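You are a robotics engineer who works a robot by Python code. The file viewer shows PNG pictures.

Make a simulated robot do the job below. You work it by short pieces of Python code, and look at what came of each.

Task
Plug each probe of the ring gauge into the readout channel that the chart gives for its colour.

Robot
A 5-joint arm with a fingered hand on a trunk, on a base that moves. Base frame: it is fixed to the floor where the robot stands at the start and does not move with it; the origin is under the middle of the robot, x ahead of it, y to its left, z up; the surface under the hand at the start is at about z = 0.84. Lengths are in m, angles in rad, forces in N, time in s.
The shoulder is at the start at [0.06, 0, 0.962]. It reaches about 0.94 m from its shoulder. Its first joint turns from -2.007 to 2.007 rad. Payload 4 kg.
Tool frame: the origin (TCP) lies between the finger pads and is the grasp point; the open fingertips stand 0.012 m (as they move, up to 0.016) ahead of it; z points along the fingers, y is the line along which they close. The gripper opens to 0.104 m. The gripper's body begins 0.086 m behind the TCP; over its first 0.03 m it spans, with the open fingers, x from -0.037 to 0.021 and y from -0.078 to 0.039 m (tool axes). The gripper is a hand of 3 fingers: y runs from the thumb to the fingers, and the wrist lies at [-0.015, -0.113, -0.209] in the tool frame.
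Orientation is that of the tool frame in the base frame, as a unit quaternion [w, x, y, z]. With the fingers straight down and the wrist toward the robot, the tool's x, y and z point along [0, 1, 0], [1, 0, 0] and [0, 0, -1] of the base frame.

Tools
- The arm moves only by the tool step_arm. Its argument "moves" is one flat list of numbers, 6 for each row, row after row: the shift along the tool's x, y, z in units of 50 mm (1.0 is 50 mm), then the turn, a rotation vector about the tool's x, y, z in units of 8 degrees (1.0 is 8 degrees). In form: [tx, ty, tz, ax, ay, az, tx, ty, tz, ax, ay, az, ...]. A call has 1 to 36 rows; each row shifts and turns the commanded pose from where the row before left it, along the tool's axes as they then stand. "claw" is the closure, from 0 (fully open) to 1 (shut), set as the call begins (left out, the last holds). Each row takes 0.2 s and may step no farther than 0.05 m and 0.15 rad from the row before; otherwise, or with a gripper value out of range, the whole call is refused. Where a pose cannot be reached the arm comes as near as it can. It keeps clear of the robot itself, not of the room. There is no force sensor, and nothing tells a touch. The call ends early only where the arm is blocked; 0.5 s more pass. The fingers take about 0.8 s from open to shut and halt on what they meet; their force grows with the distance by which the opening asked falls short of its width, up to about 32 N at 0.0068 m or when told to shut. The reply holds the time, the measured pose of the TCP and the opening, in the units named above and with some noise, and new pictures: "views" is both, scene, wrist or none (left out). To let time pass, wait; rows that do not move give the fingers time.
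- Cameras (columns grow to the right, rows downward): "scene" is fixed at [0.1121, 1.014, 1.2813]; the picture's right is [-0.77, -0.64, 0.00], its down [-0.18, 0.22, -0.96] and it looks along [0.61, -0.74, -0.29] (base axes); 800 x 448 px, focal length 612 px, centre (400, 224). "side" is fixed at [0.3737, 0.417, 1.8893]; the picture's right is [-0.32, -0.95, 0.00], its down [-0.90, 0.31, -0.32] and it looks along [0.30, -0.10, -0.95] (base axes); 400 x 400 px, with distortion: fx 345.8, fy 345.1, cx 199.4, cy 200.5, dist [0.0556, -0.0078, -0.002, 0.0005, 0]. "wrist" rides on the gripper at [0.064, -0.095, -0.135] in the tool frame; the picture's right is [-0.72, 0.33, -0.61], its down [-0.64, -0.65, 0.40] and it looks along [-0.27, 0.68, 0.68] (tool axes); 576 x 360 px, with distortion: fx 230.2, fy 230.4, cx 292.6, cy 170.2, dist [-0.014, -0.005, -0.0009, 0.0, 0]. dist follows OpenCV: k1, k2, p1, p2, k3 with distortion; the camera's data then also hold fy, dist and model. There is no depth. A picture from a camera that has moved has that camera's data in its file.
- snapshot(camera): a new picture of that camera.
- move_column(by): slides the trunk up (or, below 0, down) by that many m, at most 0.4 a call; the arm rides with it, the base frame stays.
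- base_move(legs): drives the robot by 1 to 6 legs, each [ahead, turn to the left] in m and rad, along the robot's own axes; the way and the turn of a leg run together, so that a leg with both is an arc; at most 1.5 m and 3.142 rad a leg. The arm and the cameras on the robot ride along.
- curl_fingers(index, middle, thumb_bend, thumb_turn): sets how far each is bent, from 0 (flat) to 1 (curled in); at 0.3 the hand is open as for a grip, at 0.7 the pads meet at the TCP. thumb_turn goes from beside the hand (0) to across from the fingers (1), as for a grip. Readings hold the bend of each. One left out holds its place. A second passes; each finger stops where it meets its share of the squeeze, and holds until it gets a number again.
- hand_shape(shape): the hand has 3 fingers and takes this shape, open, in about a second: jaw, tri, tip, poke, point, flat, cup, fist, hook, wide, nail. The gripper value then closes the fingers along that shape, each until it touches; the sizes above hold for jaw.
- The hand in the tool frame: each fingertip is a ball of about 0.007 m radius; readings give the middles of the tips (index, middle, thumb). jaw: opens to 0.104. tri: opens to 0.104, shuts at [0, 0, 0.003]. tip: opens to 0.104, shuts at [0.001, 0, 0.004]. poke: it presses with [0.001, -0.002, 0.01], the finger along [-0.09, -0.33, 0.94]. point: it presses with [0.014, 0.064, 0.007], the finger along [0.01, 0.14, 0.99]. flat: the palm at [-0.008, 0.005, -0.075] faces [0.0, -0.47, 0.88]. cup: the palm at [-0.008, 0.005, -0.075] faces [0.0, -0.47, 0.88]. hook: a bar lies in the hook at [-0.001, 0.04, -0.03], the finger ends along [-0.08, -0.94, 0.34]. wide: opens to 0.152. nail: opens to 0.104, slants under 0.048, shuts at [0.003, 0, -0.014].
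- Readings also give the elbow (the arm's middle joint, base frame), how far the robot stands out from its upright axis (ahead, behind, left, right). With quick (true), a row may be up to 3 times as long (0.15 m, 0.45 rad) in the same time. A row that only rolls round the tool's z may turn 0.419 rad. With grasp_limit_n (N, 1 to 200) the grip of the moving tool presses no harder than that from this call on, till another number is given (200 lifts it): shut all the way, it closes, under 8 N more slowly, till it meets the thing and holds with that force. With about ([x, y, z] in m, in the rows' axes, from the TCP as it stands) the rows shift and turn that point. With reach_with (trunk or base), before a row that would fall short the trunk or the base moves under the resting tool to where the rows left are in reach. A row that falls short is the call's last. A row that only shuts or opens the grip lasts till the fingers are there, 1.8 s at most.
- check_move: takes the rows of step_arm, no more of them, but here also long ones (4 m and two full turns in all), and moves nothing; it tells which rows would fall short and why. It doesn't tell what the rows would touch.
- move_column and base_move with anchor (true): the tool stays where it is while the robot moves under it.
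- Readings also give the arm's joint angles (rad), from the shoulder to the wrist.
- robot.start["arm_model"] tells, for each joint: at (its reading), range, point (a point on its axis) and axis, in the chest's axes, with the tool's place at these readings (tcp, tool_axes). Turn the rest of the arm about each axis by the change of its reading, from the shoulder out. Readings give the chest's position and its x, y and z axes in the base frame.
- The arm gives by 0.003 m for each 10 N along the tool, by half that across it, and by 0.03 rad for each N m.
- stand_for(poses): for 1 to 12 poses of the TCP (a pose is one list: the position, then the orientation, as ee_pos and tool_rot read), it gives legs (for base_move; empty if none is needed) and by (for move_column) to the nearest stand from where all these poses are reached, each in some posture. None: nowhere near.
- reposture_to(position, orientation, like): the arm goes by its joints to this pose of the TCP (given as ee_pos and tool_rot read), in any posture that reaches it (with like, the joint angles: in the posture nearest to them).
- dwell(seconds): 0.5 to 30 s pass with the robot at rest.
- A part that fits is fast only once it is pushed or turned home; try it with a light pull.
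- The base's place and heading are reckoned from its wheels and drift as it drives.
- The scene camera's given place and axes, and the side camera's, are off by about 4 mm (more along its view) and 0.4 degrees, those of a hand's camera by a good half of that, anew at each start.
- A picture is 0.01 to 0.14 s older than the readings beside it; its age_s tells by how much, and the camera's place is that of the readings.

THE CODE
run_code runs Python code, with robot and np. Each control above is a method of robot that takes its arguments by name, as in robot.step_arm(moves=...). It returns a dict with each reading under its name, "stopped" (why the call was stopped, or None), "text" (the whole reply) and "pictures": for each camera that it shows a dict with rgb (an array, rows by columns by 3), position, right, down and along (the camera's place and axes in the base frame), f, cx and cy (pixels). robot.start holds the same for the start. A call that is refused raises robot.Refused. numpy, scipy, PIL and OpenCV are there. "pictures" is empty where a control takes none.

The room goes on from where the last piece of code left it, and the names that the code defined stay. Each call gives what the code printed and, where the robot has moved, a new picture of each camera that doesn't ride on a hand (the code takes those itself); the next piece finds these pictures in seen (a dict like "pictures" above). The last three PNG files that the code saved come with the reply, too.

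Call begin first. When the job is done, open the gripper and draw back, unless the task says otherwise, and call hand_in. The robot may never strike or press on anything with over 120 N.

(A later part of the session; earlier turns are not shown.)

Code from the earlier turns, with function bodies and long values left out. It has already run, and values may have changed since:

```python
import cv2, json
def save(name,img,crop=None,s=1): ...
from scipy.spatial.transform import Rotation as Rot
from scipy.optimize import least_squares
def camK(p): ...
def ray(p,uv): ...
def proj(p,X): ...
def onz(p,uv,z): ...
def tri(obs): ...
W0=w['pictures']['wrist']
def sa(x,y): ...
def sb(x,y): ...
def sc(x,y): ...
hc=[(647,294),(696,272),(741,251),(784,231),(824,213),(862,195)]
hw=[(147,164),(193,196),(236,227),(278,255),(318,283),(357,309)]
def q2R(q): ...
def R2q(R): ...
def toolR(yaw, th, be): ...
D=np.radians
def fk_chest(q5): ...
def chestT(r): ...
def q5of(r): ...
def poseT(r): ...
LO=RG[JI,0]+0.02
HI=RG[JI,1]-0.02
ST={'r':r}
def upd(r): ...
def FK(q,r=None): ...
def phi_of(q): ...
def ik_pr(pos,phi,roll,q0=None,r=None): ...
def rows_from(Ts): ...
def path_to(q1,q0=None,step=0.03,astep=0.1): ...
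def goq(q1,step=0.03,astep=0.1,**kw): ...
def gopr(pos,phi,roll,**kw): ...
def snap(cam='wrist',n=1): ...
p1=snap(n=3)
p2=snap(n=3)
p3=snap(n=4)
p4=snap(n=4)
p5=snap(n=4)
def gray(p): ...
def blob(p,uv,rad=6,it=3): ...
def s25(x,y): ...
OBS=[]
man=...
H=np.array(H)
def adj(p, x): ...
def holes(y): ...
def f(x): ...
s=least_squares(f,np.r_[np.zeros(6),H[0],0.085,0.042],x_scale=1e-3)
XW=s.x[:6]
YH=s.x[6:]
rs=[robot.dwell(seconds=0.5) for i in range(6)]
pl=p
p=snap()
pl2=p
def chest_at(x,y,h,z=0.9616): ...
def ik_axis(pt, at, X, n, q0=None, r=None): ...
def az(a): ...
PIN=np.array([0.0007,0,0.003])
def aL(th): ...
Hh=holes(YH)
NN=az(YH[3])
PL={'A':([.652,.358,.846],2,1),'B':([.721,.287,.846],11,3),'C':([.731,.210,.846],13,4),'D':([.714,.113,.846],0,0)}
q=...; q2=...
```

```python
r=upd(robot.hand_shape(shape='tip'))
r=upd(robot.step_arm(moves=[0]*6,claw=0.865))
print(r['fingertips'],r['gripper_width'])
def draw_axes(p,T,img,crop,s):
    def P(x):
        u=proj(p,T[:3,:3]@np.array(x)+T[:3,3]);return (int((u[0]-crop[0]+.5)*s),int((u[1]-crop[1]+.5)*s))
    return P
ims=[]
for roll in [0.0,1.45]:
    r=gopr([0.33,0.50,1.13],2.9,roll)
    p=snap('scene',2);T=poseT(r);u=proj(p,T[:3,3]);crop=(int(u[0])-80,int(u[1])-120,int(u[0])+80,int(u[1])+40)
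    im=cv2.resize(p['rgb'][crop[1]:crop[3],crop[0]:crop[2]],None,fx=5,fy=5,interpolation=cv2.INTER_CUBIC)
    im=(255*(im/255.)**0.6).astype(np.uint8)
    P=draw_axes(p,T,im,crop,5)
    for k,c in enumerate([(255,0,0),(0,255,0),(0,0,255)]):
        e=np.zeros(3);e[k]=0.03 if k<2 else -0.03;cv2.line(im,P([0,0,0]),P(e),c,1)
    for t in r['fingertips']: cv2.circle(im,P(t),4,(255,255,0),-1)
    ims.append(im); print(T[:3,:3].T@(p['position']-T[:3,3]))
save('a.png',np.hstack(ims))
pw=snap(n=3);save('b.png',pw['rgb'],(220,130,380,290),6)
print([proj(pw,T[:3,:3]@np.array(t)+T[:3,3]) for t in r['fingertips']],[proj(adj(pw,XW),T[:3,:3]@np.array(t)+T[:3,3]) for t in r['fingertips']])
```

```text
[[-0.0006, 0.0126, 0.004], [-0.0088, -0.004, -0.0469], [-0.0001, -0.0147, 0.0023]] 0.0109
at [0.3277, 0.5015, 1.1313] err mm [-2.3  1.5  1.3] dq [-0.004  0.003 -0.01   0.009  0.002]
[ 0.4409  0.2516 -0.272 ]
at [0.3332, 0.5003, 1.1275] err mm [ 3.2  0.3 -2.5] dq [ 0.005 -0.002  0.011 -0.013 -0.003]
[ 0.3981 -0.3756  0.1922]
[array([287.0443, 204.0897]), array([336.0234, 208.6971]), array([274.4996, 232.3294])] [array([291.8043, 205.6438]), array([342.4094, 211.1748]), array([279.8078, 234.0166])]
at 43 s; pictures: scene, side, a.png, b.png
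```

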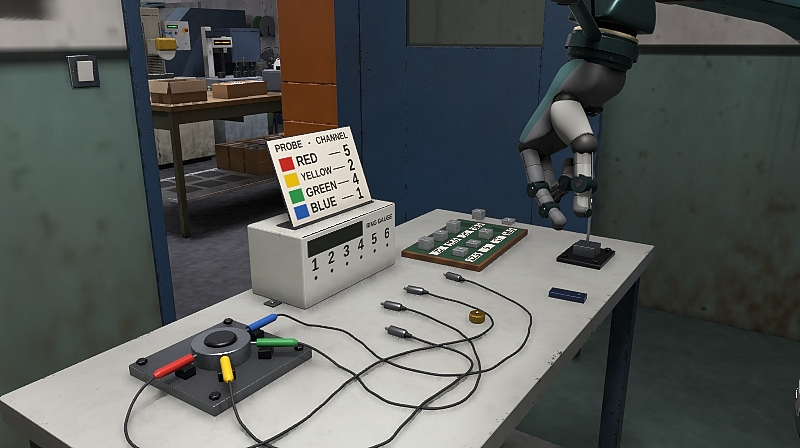

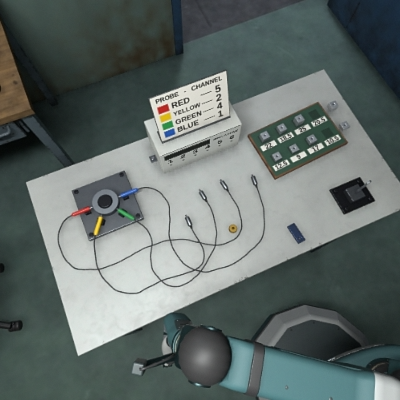

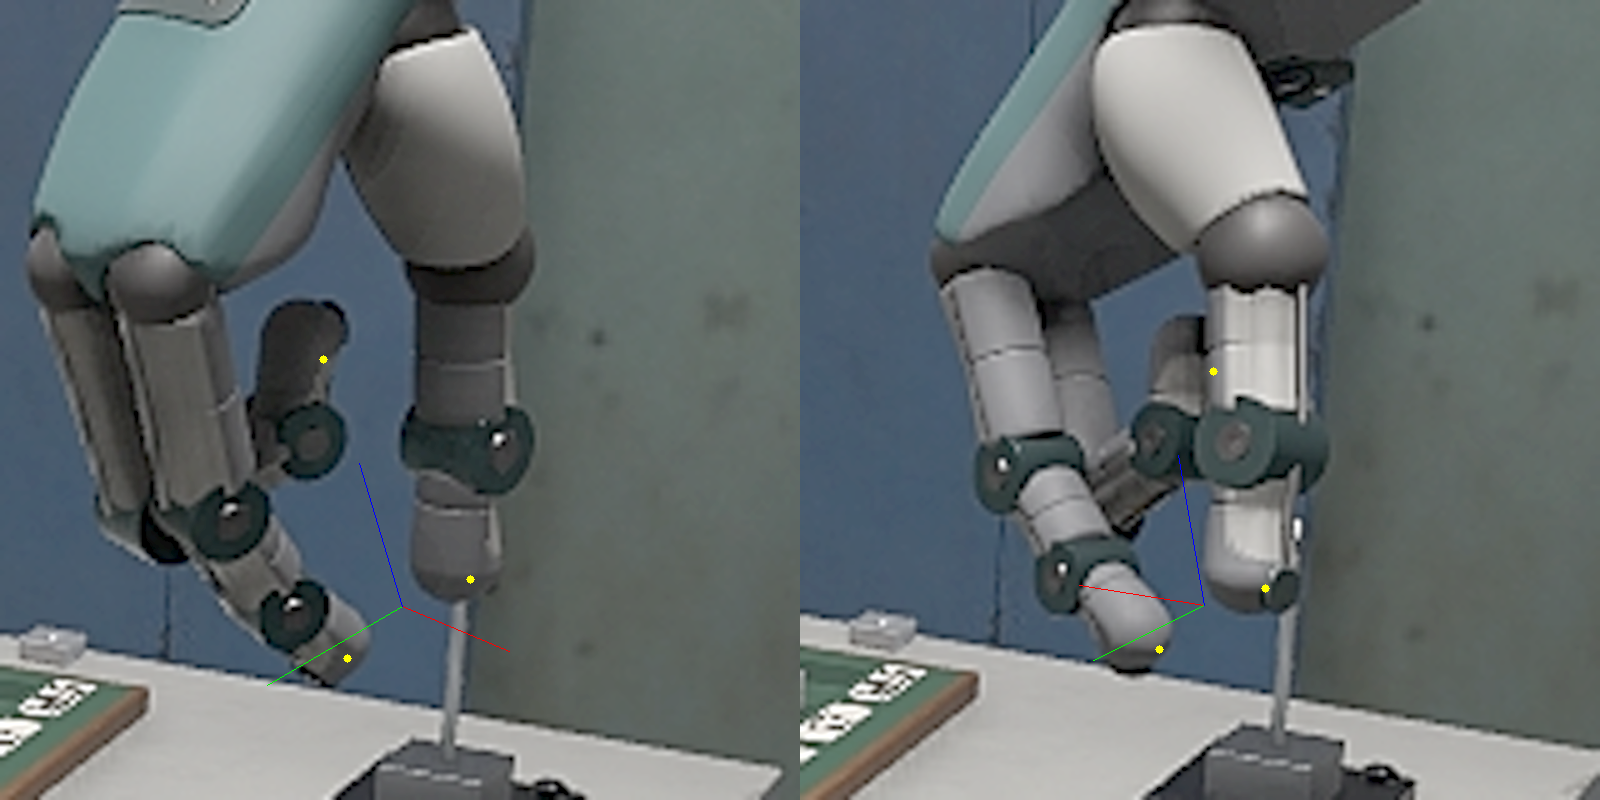

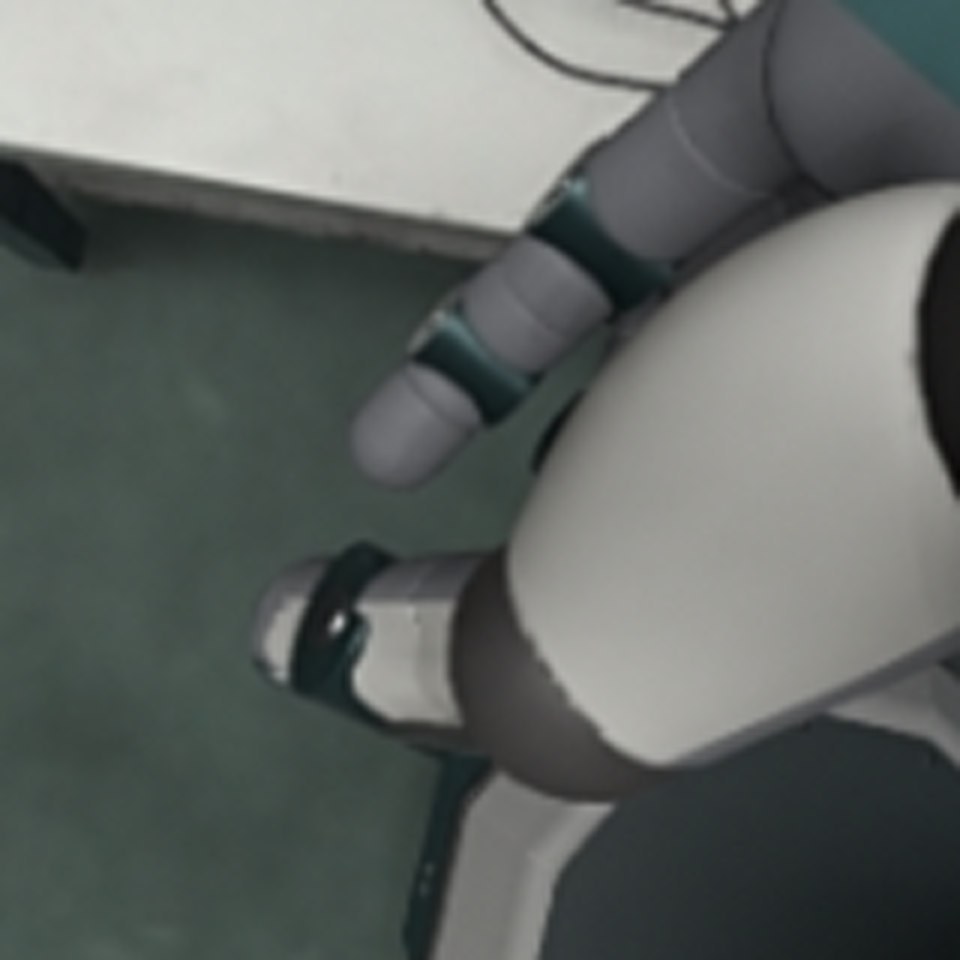

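```python
r=gopr([0.42,0.25,1.15],2.7,0.3)
r=gopr([0.45,0.0,1.15],2.6,0.3)
def wrap(a): return (a+np.pi)%(2*np.pi)-np.pi
def drive(legs):
    r=upd(robot.base_move(legs=[[float(a),float(b)] for a,b in legs]));print('base',r['robot x, y, heading'],r['stopped']);return r
r=drive([[0,np.arctan2(0.70,0.02)],[0.70,0]])
x,y,h=r['robot x, y, heading']
r=drive([[0,wrap(-0.6-h)]])
print(r['text'])
```

```text
at [0.4181, 0.2513, 1.15] err mm [-1.9  1.3  0. ] dq [-0.001 -0.001 -0.     0.003  0.005]
at [0.451, 0.0004, 1.1535] err mm [1.  0.4 3.5] dq [-0.001  0.002 -0.01   0.006 -0.002]
base [0.0645, 0.7122, 1.465] None
base [0.0657, 0.7106, -0.509] None
time_s: 60.6
ee_pos: [0.4562, 0.4901, 1.1519]
tool_rot: [-0.085, 0.927, 0.363, 0.049]
gripper_width: 0.0126
shape: tip
bend: [0.64, 0.93, 0.65, 1.0]
fingertips: [[-0.0005, 0.0133, 0.0038], [-0.0088, -0.004, -0.0469], [-0.0001, -0.0147, 0.0023]]
joint angles: [0.061, -0.272, 0.0, 1.751, 0.0, 1.121, 0.298]
elbow: [0.0676, 0.7127, 1.298]
trunk travel left (down, up): [-0.475, 0.515]
robot x, y, heading: [0.0657, 0.7106, -0.509]
stands out: [0.5, 0.286, 0.326, 0.326]
chest position: [0.0638, 0.7114, 0.9622]
chest axes: [[0.8708, -0.4917, 0.0], [0.4917, 0.8708, -0.0001], [0.0001, 0.0, 1.0]]
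at 61 s; pictures: scene, side
```

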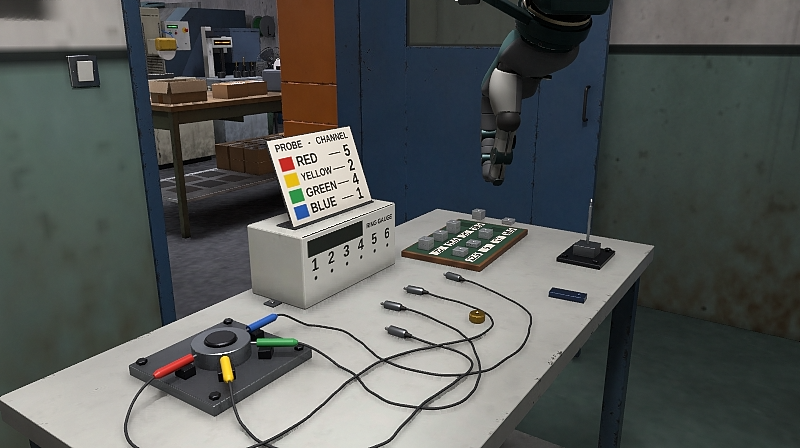

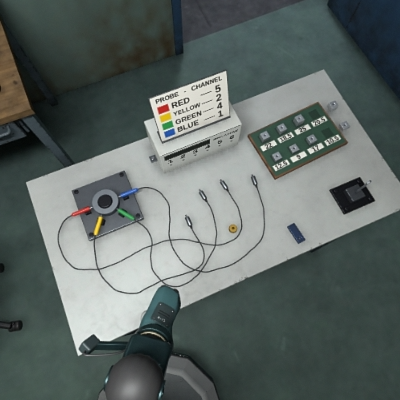

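```python
TH=D(40)
q,e=ik_axis(PIN,aL(TH),np.array([0.66,0.27,0.99]),az(D(10)),np.array([0,.7,1,.5,1.]));print(q,e,-np.degrees(np.arcsin(FK(q)[2,1])))
r=goq(q);print(r['ee_pos'],q5of(r))
p=snap(n=2);save('a.png',p['rgb'],None,2.5)
print(proj(p,Hh)*2.5)
```

```text
[0.1914 0.3823 1.65   0.1727 0.9231] 3.0301359514650628e-05 -1.8117138991143165
[0.6586, 0.2717, 0.9924] [0.188 0.382 1.649 0.175 0.92 ]
[[271.4752 653.2135]
 [351.0526 579.4802]
 [417.132  518.5624]
 [472.5618 467.621 ]
 [519.589  424.4918]
 [559.925  387.5547]]
at 63 s; pictures: scene, side, a.png
```

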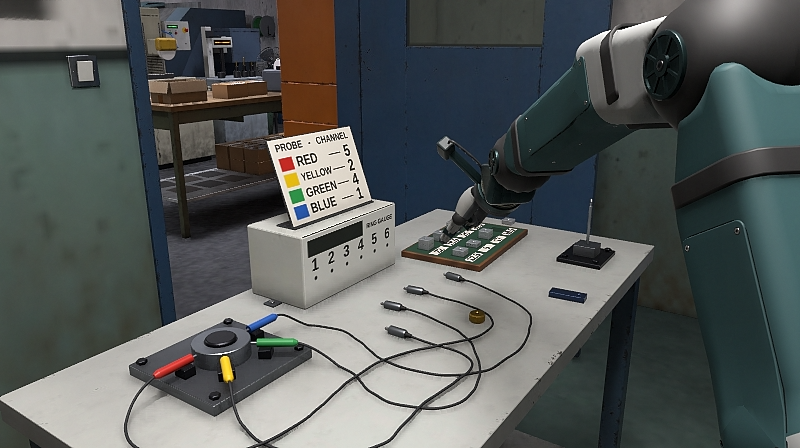

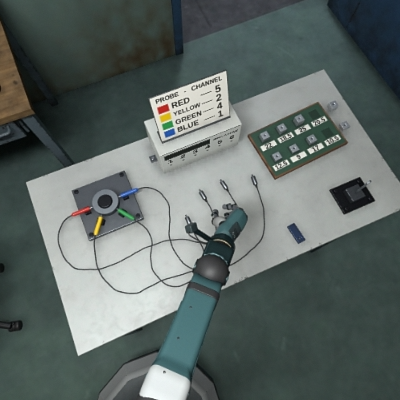

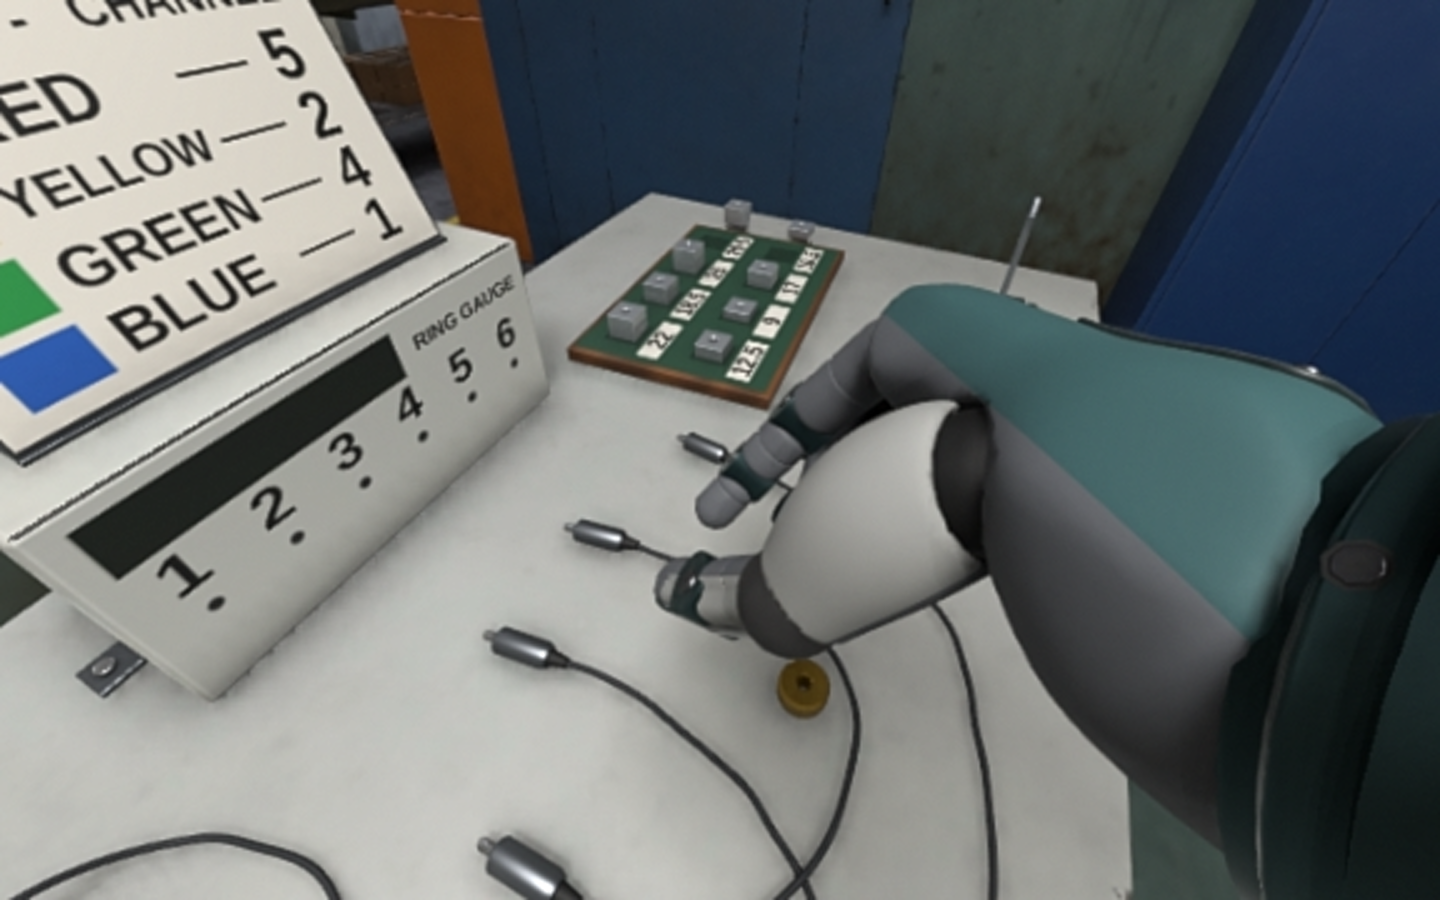

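```python
from scipy.ndimage import map_coordinates, gaussian_filter, binary_dilation
SP=0.042
HB=np.array([[0,-SP*i,0] for i in range(6)],float)
def camT(p):
    K,d,R,c=camK(p);T=np.eye(4);T[:3,:3]=R.T;T[:3,3]=c;return T
def withT(p,T):
    q=dict(p);q['position']=T[:3,3].copy();q['right'],q['down'],q['along']=T[:3,:3].T.copy();return q
def Tyaw(x):
    T=np.eye(4);T[:3,:3]=Rot.from_rotvec([0,0,x[3]]).as_matrix();T[:3,3]=x[:3];return T
def ap(T,X): return np.asarray(X)@T[:3,:3].T+T[:3,3]
inv=np.linalg.inv
def loc4(p,obs,x0):
    ii=list(obs);U=np.array([obs[i][:2] for i in ii])
    s=least_squares(lambda x:(proj(p,ap(Tyaw(x),HB[ii]))-U).ravel(),x0,x_scale=1e-3)
    return s.x,np.sqrt(np.mean(s.fun**2))
def fproj(p,Xc):
    x=Xc[:,0]/Xc[:,2];y=Xc[:,1]/Xc[:,2];d=p.get('dist',np.zeros(5));r2=x*x+y*y;k=1+d[0]*r2+d[1]*r2*r2
    return np.c_[p['f']*(x*k+2*d[2]*x*y+d[3]*(r2+2*x*x))+p['cx'],p.get('fy',p['f'])*(y*k+d[2]*(r2+2*y*y)+2*d[3]*x*y)+p['cy']]
p6=p
man['p6']=(p6,{i:s25(*u) for i,u in enumerate([(216,604),(297,537),(365,483),(423,436),(472,397),(514,363)])},5)
VIEW={}
for k,(pp,d,rad) in man.items():
    ob={i:blob(pp,uv,rad) for i,uv in d.items()}
    x,e=loc4(pp,ob,YH[:4]);print(k,x,e);VIEW[k]=[pp,inv(camT(pp))@Tyaw(x)]   # box -> camera
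RES=0.0004
GY=np.arange(0.030,-0.242,-RES);GZ=np.arange(0.082,-0.052,-RES)
YY,ZZ=np.meshgrid(GY,GZ);GP=np.c_[np.zeros(YY.size),YY.ravel(),ZZ.ravel()]
HANDPOLY=np.array([s25(*u) for u in [(640,640),(640,545),(672,480),(700,420),(760,355),(880,270),(1440,300),(1440,900),(1200,900),(1000,700),(780,680)]])
HM=np.zeros((360,576),np.uint8);cv2.fillPoly(HM,[np.round(HANDPOLY).astype(np.int32)],1)
def rect(p,Tcb,mask=None):
    uv=fproj(p,ap(Tcb,GP));g=gray(p)
    v=map_coordinates(g,[uv[:,1],uv[:,0]],order=3,mode='nearest')
    ok=(uv[:,0]>2)&(uv[:,0]<g.shape[1]-3)&(uv[:,1]>2)&(uv[:,1]<g.shape[0]-3)
    if g.shape[1]==576: ok&=map_coordinates(HM,[uv[:,1],uv[:,0]],order=0,mode='nearest')==0
    return v.reshape(YY.shape),ok.reshape(YY.shape)
ims=[]
for k in ['p1','p3','p4','p6']:
    v,ok=rect(*VIEW[k]);ims.append(np.clip(v*ok,0,255).astype(np.uint8))
save('a.png',np.vstack([np.hstack(ims[:2]),np.hstack(ims[2:])]))
```

```text
W0 [0.8355 0.3531 0.8927 0.0853] 0.02273196784969483
p1 [0.8361 0.3521 0.8915 0.0837] 0.039732699680160785
p2 [0.8354 0.3504 0.8905 0.0801] 0.023694882903703265
p3 [0.8373 0.3513 0.8917 0.0789] 0.025552998998209415
p4 [0.8355 0.3523 0.8903 0.0847] 0.032101906263254876
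p5 [0.8374 0.3522 0.8893 0.0828] 0.03513874557896465
p6 [0.8769 0.3535 0.8929 0.094 ] 0.029465023029475162
at 63 s; pictures: a.png
```

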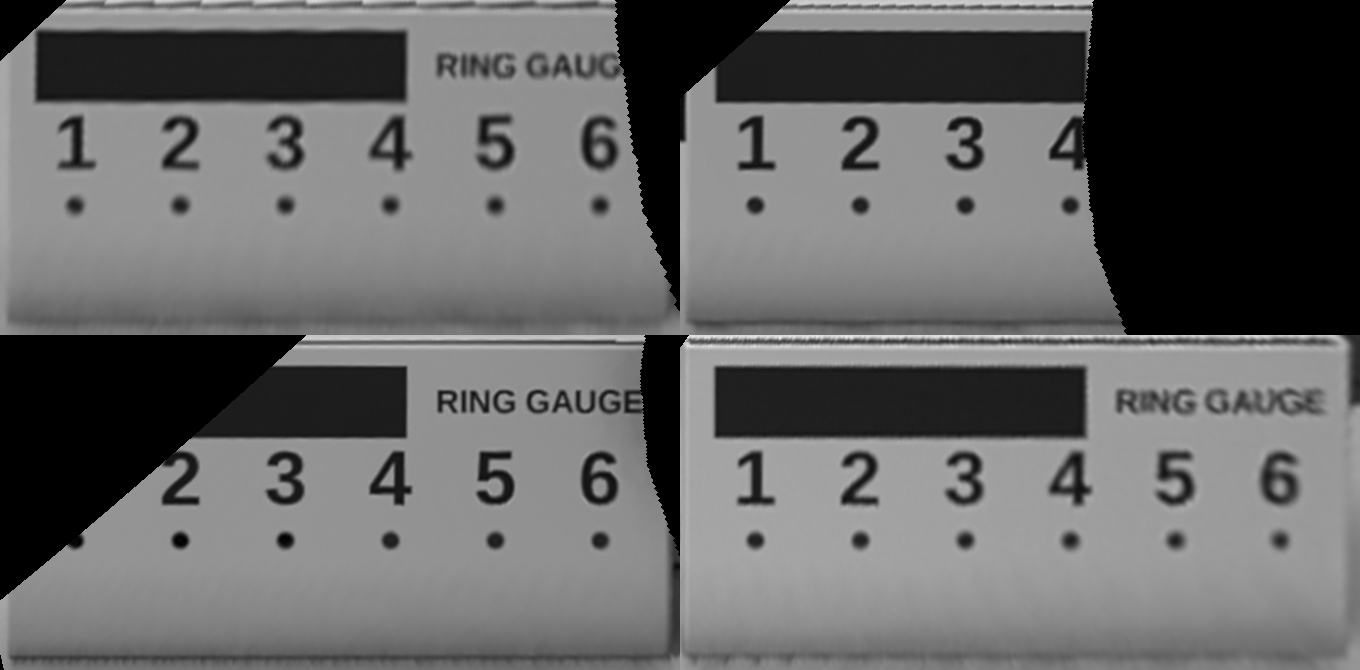

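```python
REG=(YY<0.021)&(YY>-0.232)&(ZZ<0.0735)&(ZZ>-0.012)
def basis(Y,Z):
    y=(Y+0.105)/0.13;z=(Z-0.03)/0.04;return np.stack([np.ones_like(y),y,z,y*y,y*z,z*z],-1)
acc=np.zeros(YY.shape);wt=np.zeros(YY.shape)
for k,w_ in [('p1',.3),('p3',1),('p4',1.5),('p6',.5)]:
    v,ok=rect(*VIEW[k]);ok=~binary_dilation(~ok,iterations=6)
    m=ok&REG&(v>np.percentile(v[ok&REG],45)*0.93)
    B=basis(YY,ZZ);c=np.linalg.lstsq(B[m],v[m],rcond=None)[0];nv=v/(B@c)
    acc+=nv*ok*w_;wt+=ok*w_
TPL=acc/np.maximum(wt,1e-6)
TPLs=gaussian_filter(TPL,1.0)
gm=np.hypot(*np.gradient(gaussian_filter(TPL,2.5)))
SEL=REG&(gm>0.006);SEL[1::2]=False;SEL[:,1::2]=False
print(SEL.sum())
def dT(x):
    T=np.eye(4);T[:3,:3]=Rot.from_rotvec(x[3:6]).as_matrix();T[:3,3]=x[:3];return T
def align(p,Tcb,excl=(),dof=6,blurs=(2.0,0.7,0),tb=1.0,verbose=False):
    g0=gray(p);P=GP[SEL.ravel()];Bm=basis(P[:,1],P[:,2])
    uv=fproj(p,ap(Tcb,P));ok=(uv[:,0]>4)&(uv[:,0]<g0.shape[1]-5)&(uv[:,1]>4)&(uv[:,1]<g0.shape[0]-5)
    if g0.shape[1]==576: ok&=map_coordinates(HM,[uv[:,1],uv[:,0]],order=0,mode='nearest')==0
    for (a,b,rad) in excl:   # capsules in pixels
        a=np.array(a,float);b=np.array(b,float);t_=np.clip((uv-a)@(b-a)/max((b-a)@(b-a),1e-9),0,1);ok&=np.linalg.norm(uv-a-t_[:,None]*(b-a),axis=1)>rad
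    P=P[ok];Bm=Bm[ok];x=np.zeros(6)
    idx=[0,1,2,3,4,5] if dof==6 else [0,1,2,5]
    scale=np.median(np.linalg.norm(ap(Tcb,P),axis=1))/p['f']/RES
    for bl in blurs:
        g=gaussian_filter(g0,bl) if bl else g0
        t=gaussian_filter(TPL,np.hypot(tb,bl*scale))[SEL][ok]
        A=np.c_[Bm*t[:,None],np.ones(len(t))]
        W=np.ones(len(t))
        for it in range(12):
            def samp(x):
                u=fproj(p,ap(Tcb@dT(x),P));return map_coordinates(g,[u[:,1],u[:,0]],order=1,mode='nearest')
            v=samp(x);J=[]
            for j in idx:
                e=np.zeros(6);e[j]=1e-4 if j<3 else 1e-3;J.append((samp(x+e)-samp(x-e))/(2*e[j]))
            M=np.c_[np.array(J).T,-A];sol=np.linalg.lstsq(M*W[:,None],-v*W,rcond=None)[0]
            res=M@sol+v;sg=1.48*np.median(np.abs(res));W=1/np.sqrt(1+(res/(2*sg))**2)
            x[idx]+=sol[:len(idx)]
            if np.abs(sol[:3]).max()<5e-6: break
    if verbose: print('align',x,'sg',round(sg,2),'n',len(P))
    return Tcb@dT(x)
for k in VIEW:
    T2=align(*VIEW[k],verbose=True);VIEW[k][1]=T2
# scene camera against the face
Cs=snap('scene',4)
TB0=Tyaw([0.8362,0.352,0.891,0.0835])
ob={i:blob(Cs,sb(*hc[i]),3) for i in range(6)}
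x,e=loc4(Cs,ob,[0.8362,0.352,0.891,0.0835]);print(x,e)
TSB=align(Cs,inv(camT(Cs))@Tyaw(x),verbose=True,dof=4,blurs=(0.7,0),tb=2.5)
print('scene cam in box',inv(TSB)[:3,3],'nominal',(inv(TB0)@camT(Cs))[:3,3])
TB=camT(p6)@VIEW['p6'][1];print(TB)
def flat(T): return Tyaw([*T[:3,3],np.arctan2(T[1,0],T[0,0])])
TB=flat(TB)
def base_in_box():
    x,y,h=ST['r']['robot x, y, heading'];T=inv(TB)@Tyaw([x,y,0,h]);return np.array([T[0,3],T[1,3],np.arctan2(T[1,0],T[0,0])])
print('base',base_in_box(),'leg',ap(inv(TB0),[0.412,0.703,0]),'corner',ap(inv(TB0),[0.391,0.764,0.84]))
save('a.png',np.clip(TPL*180,0,255).astype(np.uint8))
```

```text
9976
align [-0.0002 -0.0001  0.0002  0.0021  0.0065  0.0025] sg 11.72 n 9976
align [-0.0001 -0.      0.0001  0.0002  0.0055  0.0006] sg 7.39 n 9534
align [ 0.0005  0.0001 -0.0004  0.      0.0107  0.0015] sg 3.0 n 3890
align [ 0.0002  0.0001 -0.0002  0.0006  0.0039  0.0006] sg 2.1 n 5714
align [ 0.     -0.     -0.      0.0003  0.0014  0.0004] sg 3.96 n 7527
align [-0.0004  0.0001  0.0001  0.0011  0.0089  0.0018] sg 3.17 n 2823
align [ 0.0004  0.0001 -0.0003 -0.0024 -0.0002 -0.003 ] sg 7.25 n 9976
[0.8387 0.3616 0.8952 0.0997] 0.07697395853804537
align [-0.001   0.0017  0.0004  0.      0.      0.0001] sg 14.8 n 9976
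scene cam in box [-0.6571  0.7199  0.3857] nominal [-0.6664  0.7201  0.3903]
[[ 0.9959 -0.0909 -0.0004  0.8773]
 [ 0.0909  0.9959  0.0023  0.3536]
 [ 0.0002 -0.0024  1.      0.8926]
 [ 0.      0.      0.      1.    ]]
base [-0.7758  0.4292 -0.598 ] leg [-0.3934  0.3852 -0.891 ] corner [-0.4093  0.4477 -0.051 ]
at 63 s; pictures: a.png
```

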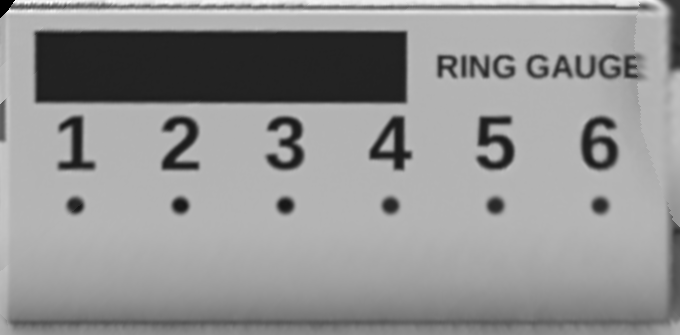

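```python
SEL&=ZZ<0.038
r=drive([[0.06,0]])
def locate(p,TBg,which=range(6),rad=None,verbose=True):
    # holes only, 4 dof; returns box pose in the odometry frame
    ob={}
    for i in which:
        X=ap(TBg,HB[i]);uv=proj(p,X);d=(inv(camT(p))@np.r_[X,1])[2]
        if not(10<uv[0]<566 and 10<uv[1]<350) or HM[int(uv[1]),int(uv[0])]: continue
        b=blob(p,uv,rad or max(4,1.35*0.0034*p['f']/d+2.0),it=5)
        if b is not None: ob[i]=b
    x,e=loc4(p,ob,[*TBg[:3,3],np.arctan2(TBg[1,0],TBg[0,0])])
    if verbose: print('box',x,'rms',round(e,3),[i+1 for i in ob])
    return Tyaw(x),e
p=snap(n=2);TB,e=locate(p,TB);print('base',base_in_box())
def beta(q): return -np.degrees(np.arcsin(FK(q)[2,1]))
PB={k:(ap(inv(TB0),v[0]),D(v[1])-0.0835,v[2]) for k,v in PL.items()}
def yawB(): return np.arctan2(TB[1,0],TB[0,0])
QG=np.array([0,.7,1.2,.4,1.])
for k,(X,yw,h) in PB.items():
    for th in [32,36,40,44,48]:
        q,e=ik_axis(PIN,aL(D(th)),ap(TB,X),az(yawB()+yw),QG)
        q2,e2=ik_axis(PIN,aL(D(th)),ap(TB,HB[h]+[-0.012,0,0]),az(yawB()),QG)
        print(k,th,'pick b %.0f e %.3f | ins b %.0f el %.2f e %.3f'%(beta(q),e,beta(q2),q2[2],e2))
X,yw,h=PB['C']
q,e=ik_axis(PIN,aL(D(38)),ap(TB,X+[-0.02,0,0.06]),az(yawB()+yw),QG)
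r=goq(q,claw=0.68);print(r['fingertips'],r['gripper_width'])
p=snap(n=3);TB,e=locate(p,TB);save('a.png',p['rgb'],None,2.5)
```

```text
base [0.1142, 0.6796, -0.517] None
box [0.8774 0.3551 0.8926 0.0918] rms 0.037 [1, 2, 3, 4, 5, 6]
base [-0.7302  0.3931 -0.6088]
A 32 pick b 22 e 0.000 | ins b 23 el 0.82 e 0.000
A 36 pick b 21 e 0.000 | ins b 22 el 0.96 e 0.000
A 40 pick b 19 e 0.000 | ins b 21 el 1.07 e 0.000
A 44 pick b 18 e 0.000 | ins b 19 el 1.16 e 0.000
A 48 pick b 17 e 0.000 | ins b 18 el 1.24 e 0.000
B 32 pick b 12 e 0.000 | ins b 18 el 0.21 e 0.027
B 36 pick b 9 e 0.000 | ins b 17 el 0.51 e 0.000
B 40 pick b 6 e 0.000 | ins b 16 el 0.73 e 0.000
B 44 pick b 2 e 0.000 | ins b 14 el 0.88 e 0.000
B 48 pick b -2 e 0.000 | ins b 12 el 0.99 e 0.000
C 32 pick b 4 e 0.000 | ins b 11 el 0.21 e 0.087
C 36 pick b -1 e 0.000 | ins b 12 el 0.21 e 0.040
C 40 pick b -7 e 0.000 | ins b 13 el 0.37 e 0.000
C 44 pick b -14 e 0.000 | ins b 11 el 0.67 e 0.000
C 48 pick b -25 e 0.000 | ins b 8 el 0.82 e 0.000
D 32 pick b 13 e 0.000 | ins b 25 el 0.98 e 0.000
D 36 pick b 10 e 0.000 | ins b 24 el 1.09 e 0.000
D 40 pick b 7 e 0.000 | ins b 23 el 1.18 e 0.000
D 44 pick b 3 e 0.000 | ins b 22 el 1.27 e 0.000
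D 48 pick b -1 e 0.000 | ins b 22 el 1.34 e 0.000
[[-0.0011, 0.0239, 0.0041], [-0.0088, -0.004, -0.0469], [-0.0002, -0.0246, 0.003]] 0.0312
box [0.8758 0.3541 0.8927 0.0912] rms 0.043 [2, 3, 4, 5, 6]
at 66 s; pictures: scene, side, a.png
```

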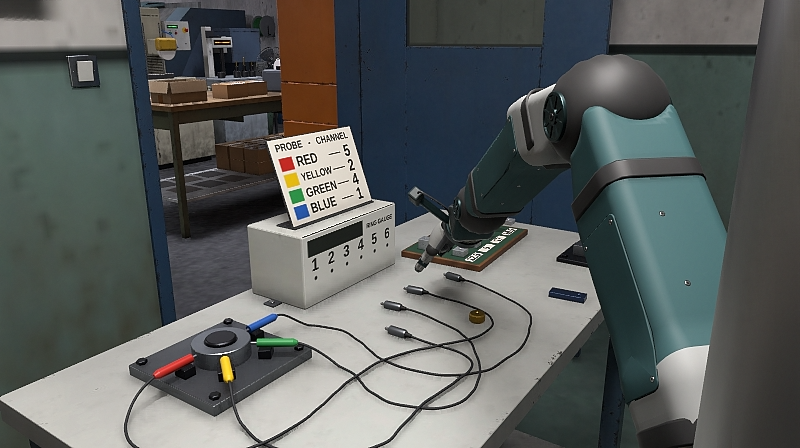

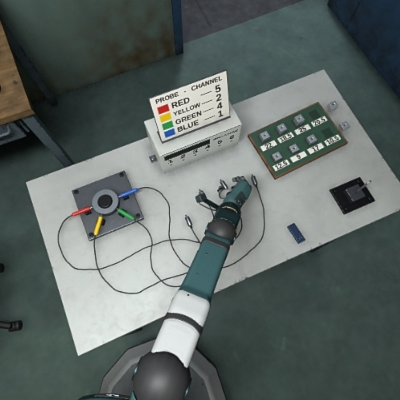

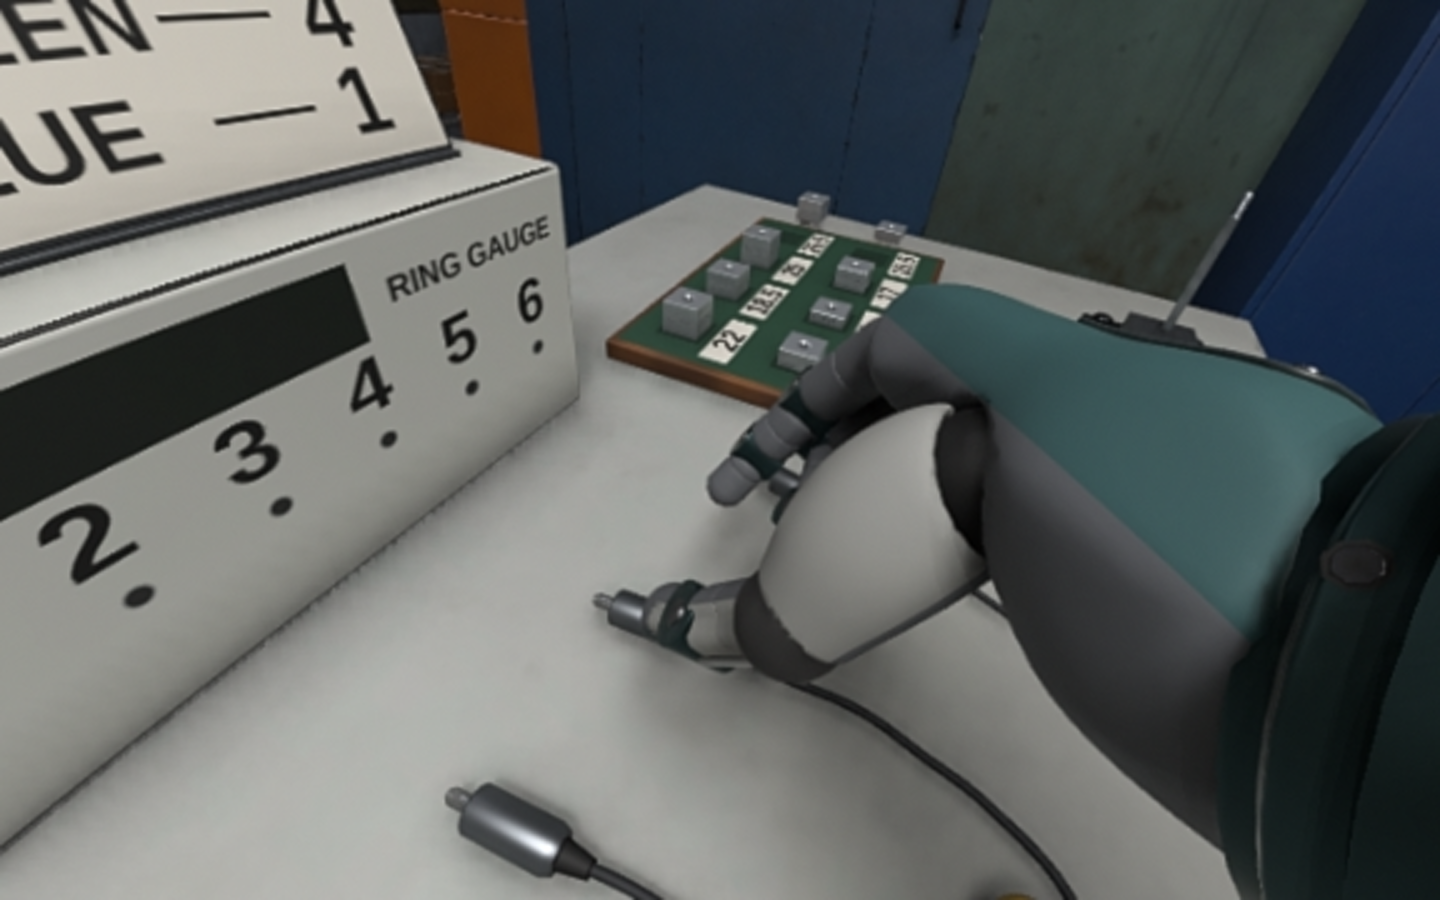

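```python
p7=p;VIEW['p7']=[p7,inv(camT(p7))@TB]
for k,(pp,d,rad) in man.items():
    ob={i:blob(pp,uv,rad) for i,uv in d.items()};x,e=loc4(pp,ob,YH[:4]);VIEW[k]=[pp,inv(camT(pp))@Tyaw(x)]
DIM=dict(rp=0.0022,Lp=0.010,rb=0.007,Lb=0.030,r1=0.005,r2=0.003,Lc=0.011)
def dirv(yaw,pit): return np.array([np.cos(pit)*np.cos(yaw),np.cos(pit)*np.sin(yaw),np.sin(pit)])
def contour(tip,a,dm):
    # all in camera frame; tip = very tip of the pin; returns 3D points, outward 3D points, labels
    pts=[];out=[];lab=[]
    c=-tip-a*(-tip@a);dist=np.linalg.norm(c);e1=c/dist;e2=np.cross(a,e1)
    def side(r,s,sg,l):
        ca=r/dist;n=e1*ca+sg*e2*np.sqrt(1-ca*ca);P=tip-a*s+n*r;pts.append(P);out.append(P+n*1e-4);lab.append(l)
    for sg in(-1,1):
        for s in np.linspace(0.12,0.88,12): side(dm['rb'],dm['Lp']+s*dm['Lb'],sg,1)
        for s in np.linspace(dm['rp'],dm['Lp']*0.55,3): side(dm['rp'],s,sg,0)
        for s in np.linspace(0.45,0.85,4): side(dm['r1']+(dm['r2']-dm['r1'])*s,dm['Lp']+dm['Lb']+s*dm['Lc'],sg,3)
    cs=tip-a*dm['rp'];v=cs/np.linalg.norm(cs);f1=a-v*(a@v);f1/=np.linalg.norm(f1);f2=np.cross(v,f1)
    for t in np.linspace(-1.3,1.3,7):
        n=f1*np.cos(t)+f2*np.sin(t);P=cs+n*dm['rp'];pts.append(P);out.append(P+n*1e-4);lab.append(0)
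    behind=(tip-a*dm['Lp'])@a>0
    for t in [-1.15,-.95,-.75,-.55,.55,.75,.95,1.15]:
        n=(e1 if behind else -e1)*np.cos(t)+e2*np.sin(t);P=tip-a*dm['Lp']+n*dm['rb'];pts.append(P);out.append(P+a*1e-4);lab.append(2)
    return np.array(pts),np.array(out),np.array(lab)
def normals(p,P,O,lab):
    u=fproj(p,P);n=fproj(p,O)-u;n/=np.linalg.norm(n,axis=1)[:,None]
    i=np.where(lab==2)[0]
    for grp in(i[:4],i[4:]):
        t=np.gradient(u[grp],axis=0);m=np.c_[t[:,1],-t[:,0]];m/=np.linalg.norm(m,axis=1)[:,None];n[grp]=m*np.sign((m*n[grp]).sum(1))[:,None]
    return u,n
def edges(p,u,n,rng):
    g=gray(p);s=np.arange(-rng,rng+.01,0.1);q=u[:,None]+n[:,None]*s[None,:,None]
    f=lambda q:map_coordinates(g,[q[...,1],q[...,0]],order=3,mode='nearest')
    gr=f(q+0.5*n[:,None])-f(q-0.5*n[:,None]);k=gr.argmax(1);st=gr.max(1)
    ok=(k>0)&(k<len(s)-1)&(st>8)&(u[:,0]>3)&(u[:,0]<g.shape[1]-4)&(u[:,1]>3)&(u[:,1]<g.shape[0]-4)
    return u+n*s[k][:,None],ok,st
def fitplug(views,x0,dm,fitdim=(),prior=None,rngs=(4,2.5,1.5,1.2),use=None):
    # views: (picture, frame->camera, keep(u,lab) or None); x = tip(3), yaw, pitch
    x=np.r_[x0,[dm[k] for k in fitdim]]
    def cont(x,T):
        d=dict(dm);d.update(zip(fitdim,x[5:]));return contour(ap(T,x[:3]),T[:3,:3]@dirv(x[3],x[4]),d)
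    for rng in rngs:
        E=[]
        for p,T,keep in views:
            P,O,lab=cont(x,T);u,n=normals(p,P,O,lab);e,ok,st=edges(p,u,n,rng)
            if keep: ok&=keep(u,lab)
            E.append((e,n,ok,np.minimum(st/30,1)))
        def f(x):
            res=[(((fproj(p,cont(x,T)[0])-e)*n).sum(1)*w)[ok]/0.25 for (p,T,_),(e,n,ok,w) in zip(views,E)]
            return np.concatenate(res+([prior(x)] if prior else []))
        s=least_squares(f,x,x_scale=[1e-3]*3+[.03,.03]+[1e-3]*len(fitdim),loss='soft_l1');x=s.x
    sd=np.sqrt(np.diag(np.linalg.pinv(s.jac.T@s.jac)))
    return x,sd,np.sqrt(np.mean(s.fun**2))*.25,E
def overlay(p,T,x,dm,half=36,s=8,E=None,extra=(),ctr=None,gam=1):
    P,O,lab=contour(ap(T,x[:3]),T[:3,:3]@dirv(x[3],x[4]),dm);u=fproj(p,P)
    c=np.round(u.mean(0) if ctr is None else ctr).astype(int);pad=np.pad(p['rgb'],((99,99),(99,99),(0,0)))
    im=cv2.resize(pad[c[1]-half+99:c[1]+half+99,c[0]-half+99:c[0]+half+99],None,fx=s,fy=s,interpolation=cv2.INTER_CUBIC)
    if gam!=1: im=(255*(im/255.)**gam).astype(np.uint8)
    to=lambda q:tuple(int(round(v)) for v in (q-c+half+.5)*s-.5)
    for q in u: cv2.circle(im,to(q),1,(255,0,0),-1)
    if E is not None:
        for q in E[0][E[2]]: cv2.circle(im,to(q),1,(0,255,0),-1)
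    for q in extra: cv2.drawMarker(im,to(np.array(q)),(255,255,0),cv2.MARKER_CROSS,8,1)
    return im
def vp(k): return withT(VIEW[k][0],inv(VIEW[k][1]))
tB=tri([(vp('p3'),s25(366,419)),(vp('p5'),s25(505,698)),(vp('p7'),s25(446,795))]);print(tB)
vs=[(*VIEW[k],None) for k in['p1','p3','p5','p7']]
x,sd,e,E=fitplug(vs,[*tB[0],D(6.5),0],DIM,fitdim=('rp','Lp','rb','Lb'));print(x,sd,e)
dm=dict(DIM);dm.update(zip(('rp','Lp','rb','Lb'),x[5:]))
ims=[overlay(v[0],v[1],x,dm,E=e_,half=42) for v,e_ in zip(vs,E)]
save('a.png',np.vstack([np.hstack(ims[:2]),np.hstack(ims[2:])]))
```

```text
(array([-0.0952, -0.0549, -0.0439]), [array([-0.8,  0.3]), array([-0.5, -0.5]), array([ 0.3, -1.5])])
[-0.0955 -0.055  -0.0437  0.0934 -0.0297  0.0026  0.0103  0.0071  0.0105] [0.0002 0.0001 0.0003 0.0073 0.0261 0.0001 0.0003 0.0001 0.0012] 0.511586124626994
at 66 s; pictures: a.png
```

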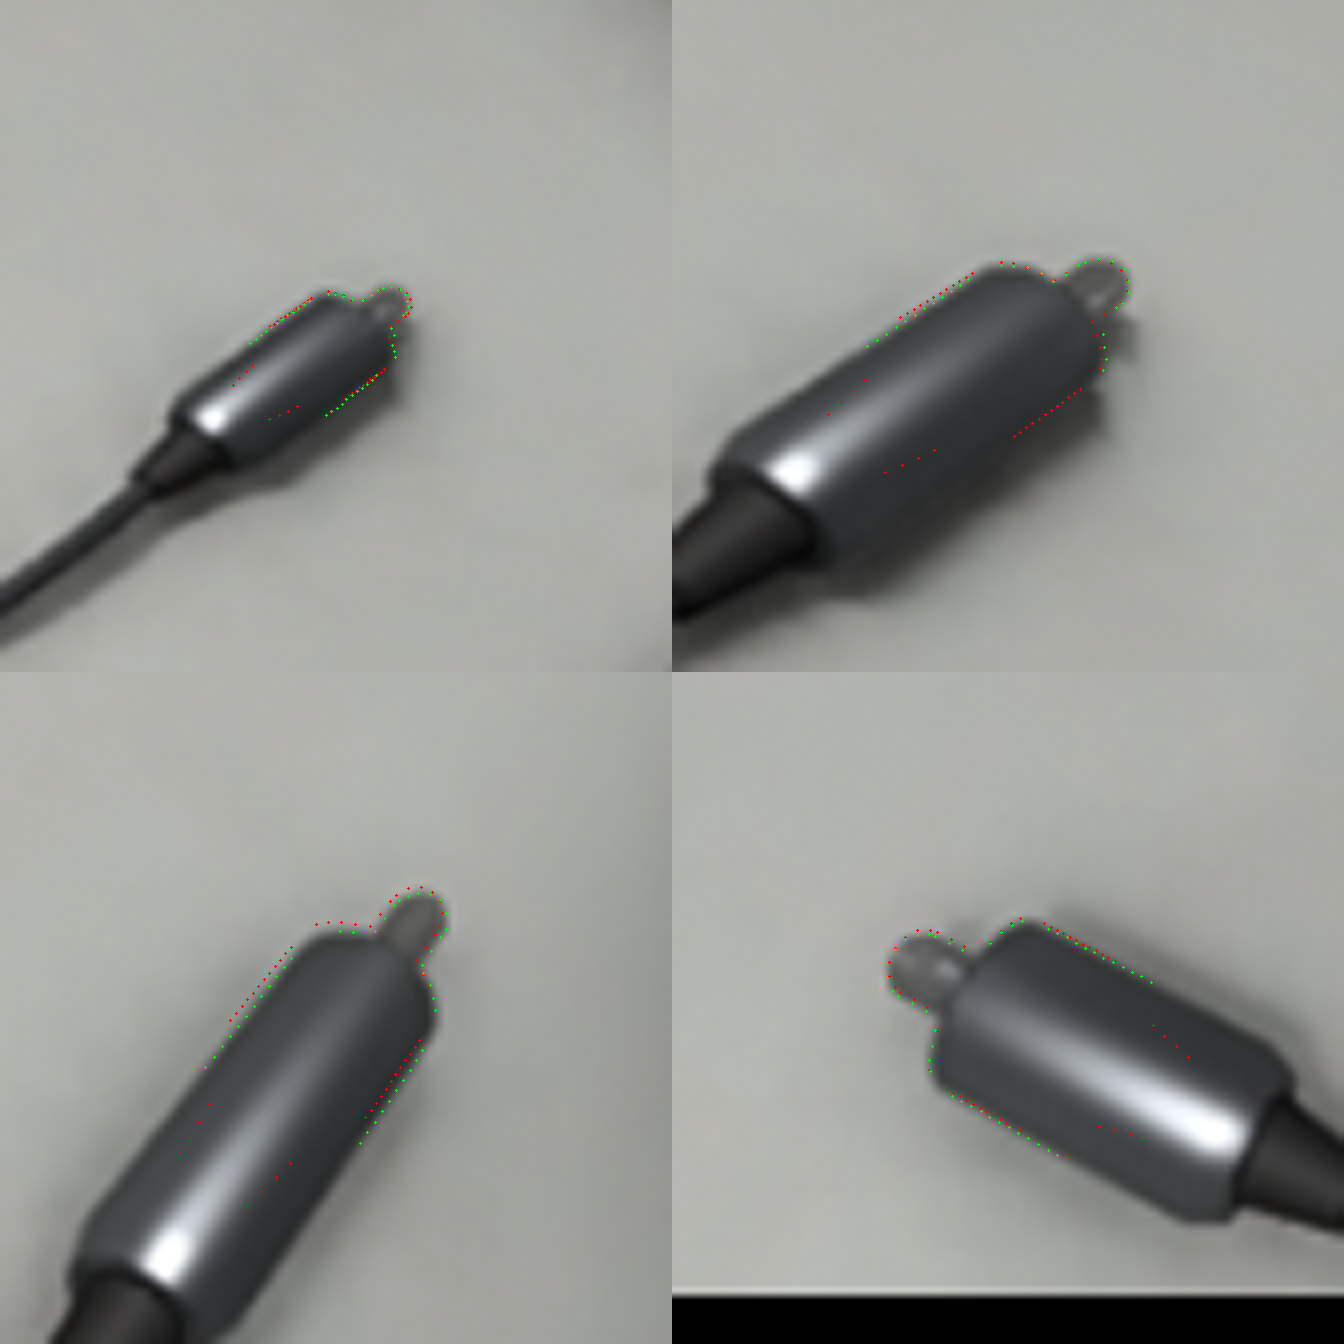

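```python
DIM.update(rp=0.0025,Lp=0.010,rb=0.007,Lb=0.029)
ZP=-0.0437
def goB(X,yaw,th,pit=0,pt=None,at=None,verbose=True,**kw):
    n=TB[:3,:3]@dirv(yaw,pit)
    q,e=ik_axis(PIN if pt is None else pt,aL(th) if at is None else at,ap(TB,X),n,QG if kw.pop('fresh',False) else None);assert e<2e-3,(e,q)
    r=goq(q,**kw)
    if verbose: print('at',ap(inv(TB)@poseT(r),PIN if pt is None else pt),'beta %.1f'%beta(q),'q',q5of(r))
    return r
def relocate(n=2):
    global TB
    p=snap(n=n);T=align(p,inv(camT(p))@TB,dof=4,blurs=(8,4,2,0.7,0),verbose=True);TB=flat(camT(p)@T);print('base',base_in_box());return p
r=goB([-0.20,-0.02,0.11],D(8),D(40),claw=0.8)
def restand(tx,ty,back):
    r=drive([[-back,0]]);b=base_in_box();a=np.arctan2(ty-b[1],tx-b[0])
    r=drive([[0,wrap(a-b[2])*1.03]]);b=base_in_box();print(b)
    d=(tx-b[0])*np.cos(b[2])+(ty-b[1])*np.sin(b[2])
    r=drive([[d,0]]);print('base',base_in_box())
restand(-0.722,0.33,0.22)
r=goB([-0.20,-0.04,0.10],D(8),D(40))
p=snap(n=2);save('a.png',p['rgb'],None,2.5);print(proj(p,ap(TB,HB))*2.5)
```

```text
at [-0.1988 -0.0194  0.1088] beta -1.7 q [0.133 0.175 1.908 0.12  0.934]
base [-0.0754, 0.7903, -0.519] None
base [-0.0824, 0.7932, -0.71] None
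[-0.9142  0.5246 -0.8012]
base [0.1338, 0.6131, -0.715] None
base [-0.7153  0.3255 -0.8062]
at [-0.1998 -0.0376  0.1011] beta 6.3 q [-0.148  0.091  1.984  0.236  1.047]
[[344.808  543.7693]
 [406.9825 483.3991]
 [461.1122 431.0412]
 [508.5302 385.2995]
 [550.342  345.0487]
 [587.4465 309.3888]]
at 75 s; pictures: scene, side, a.png
```

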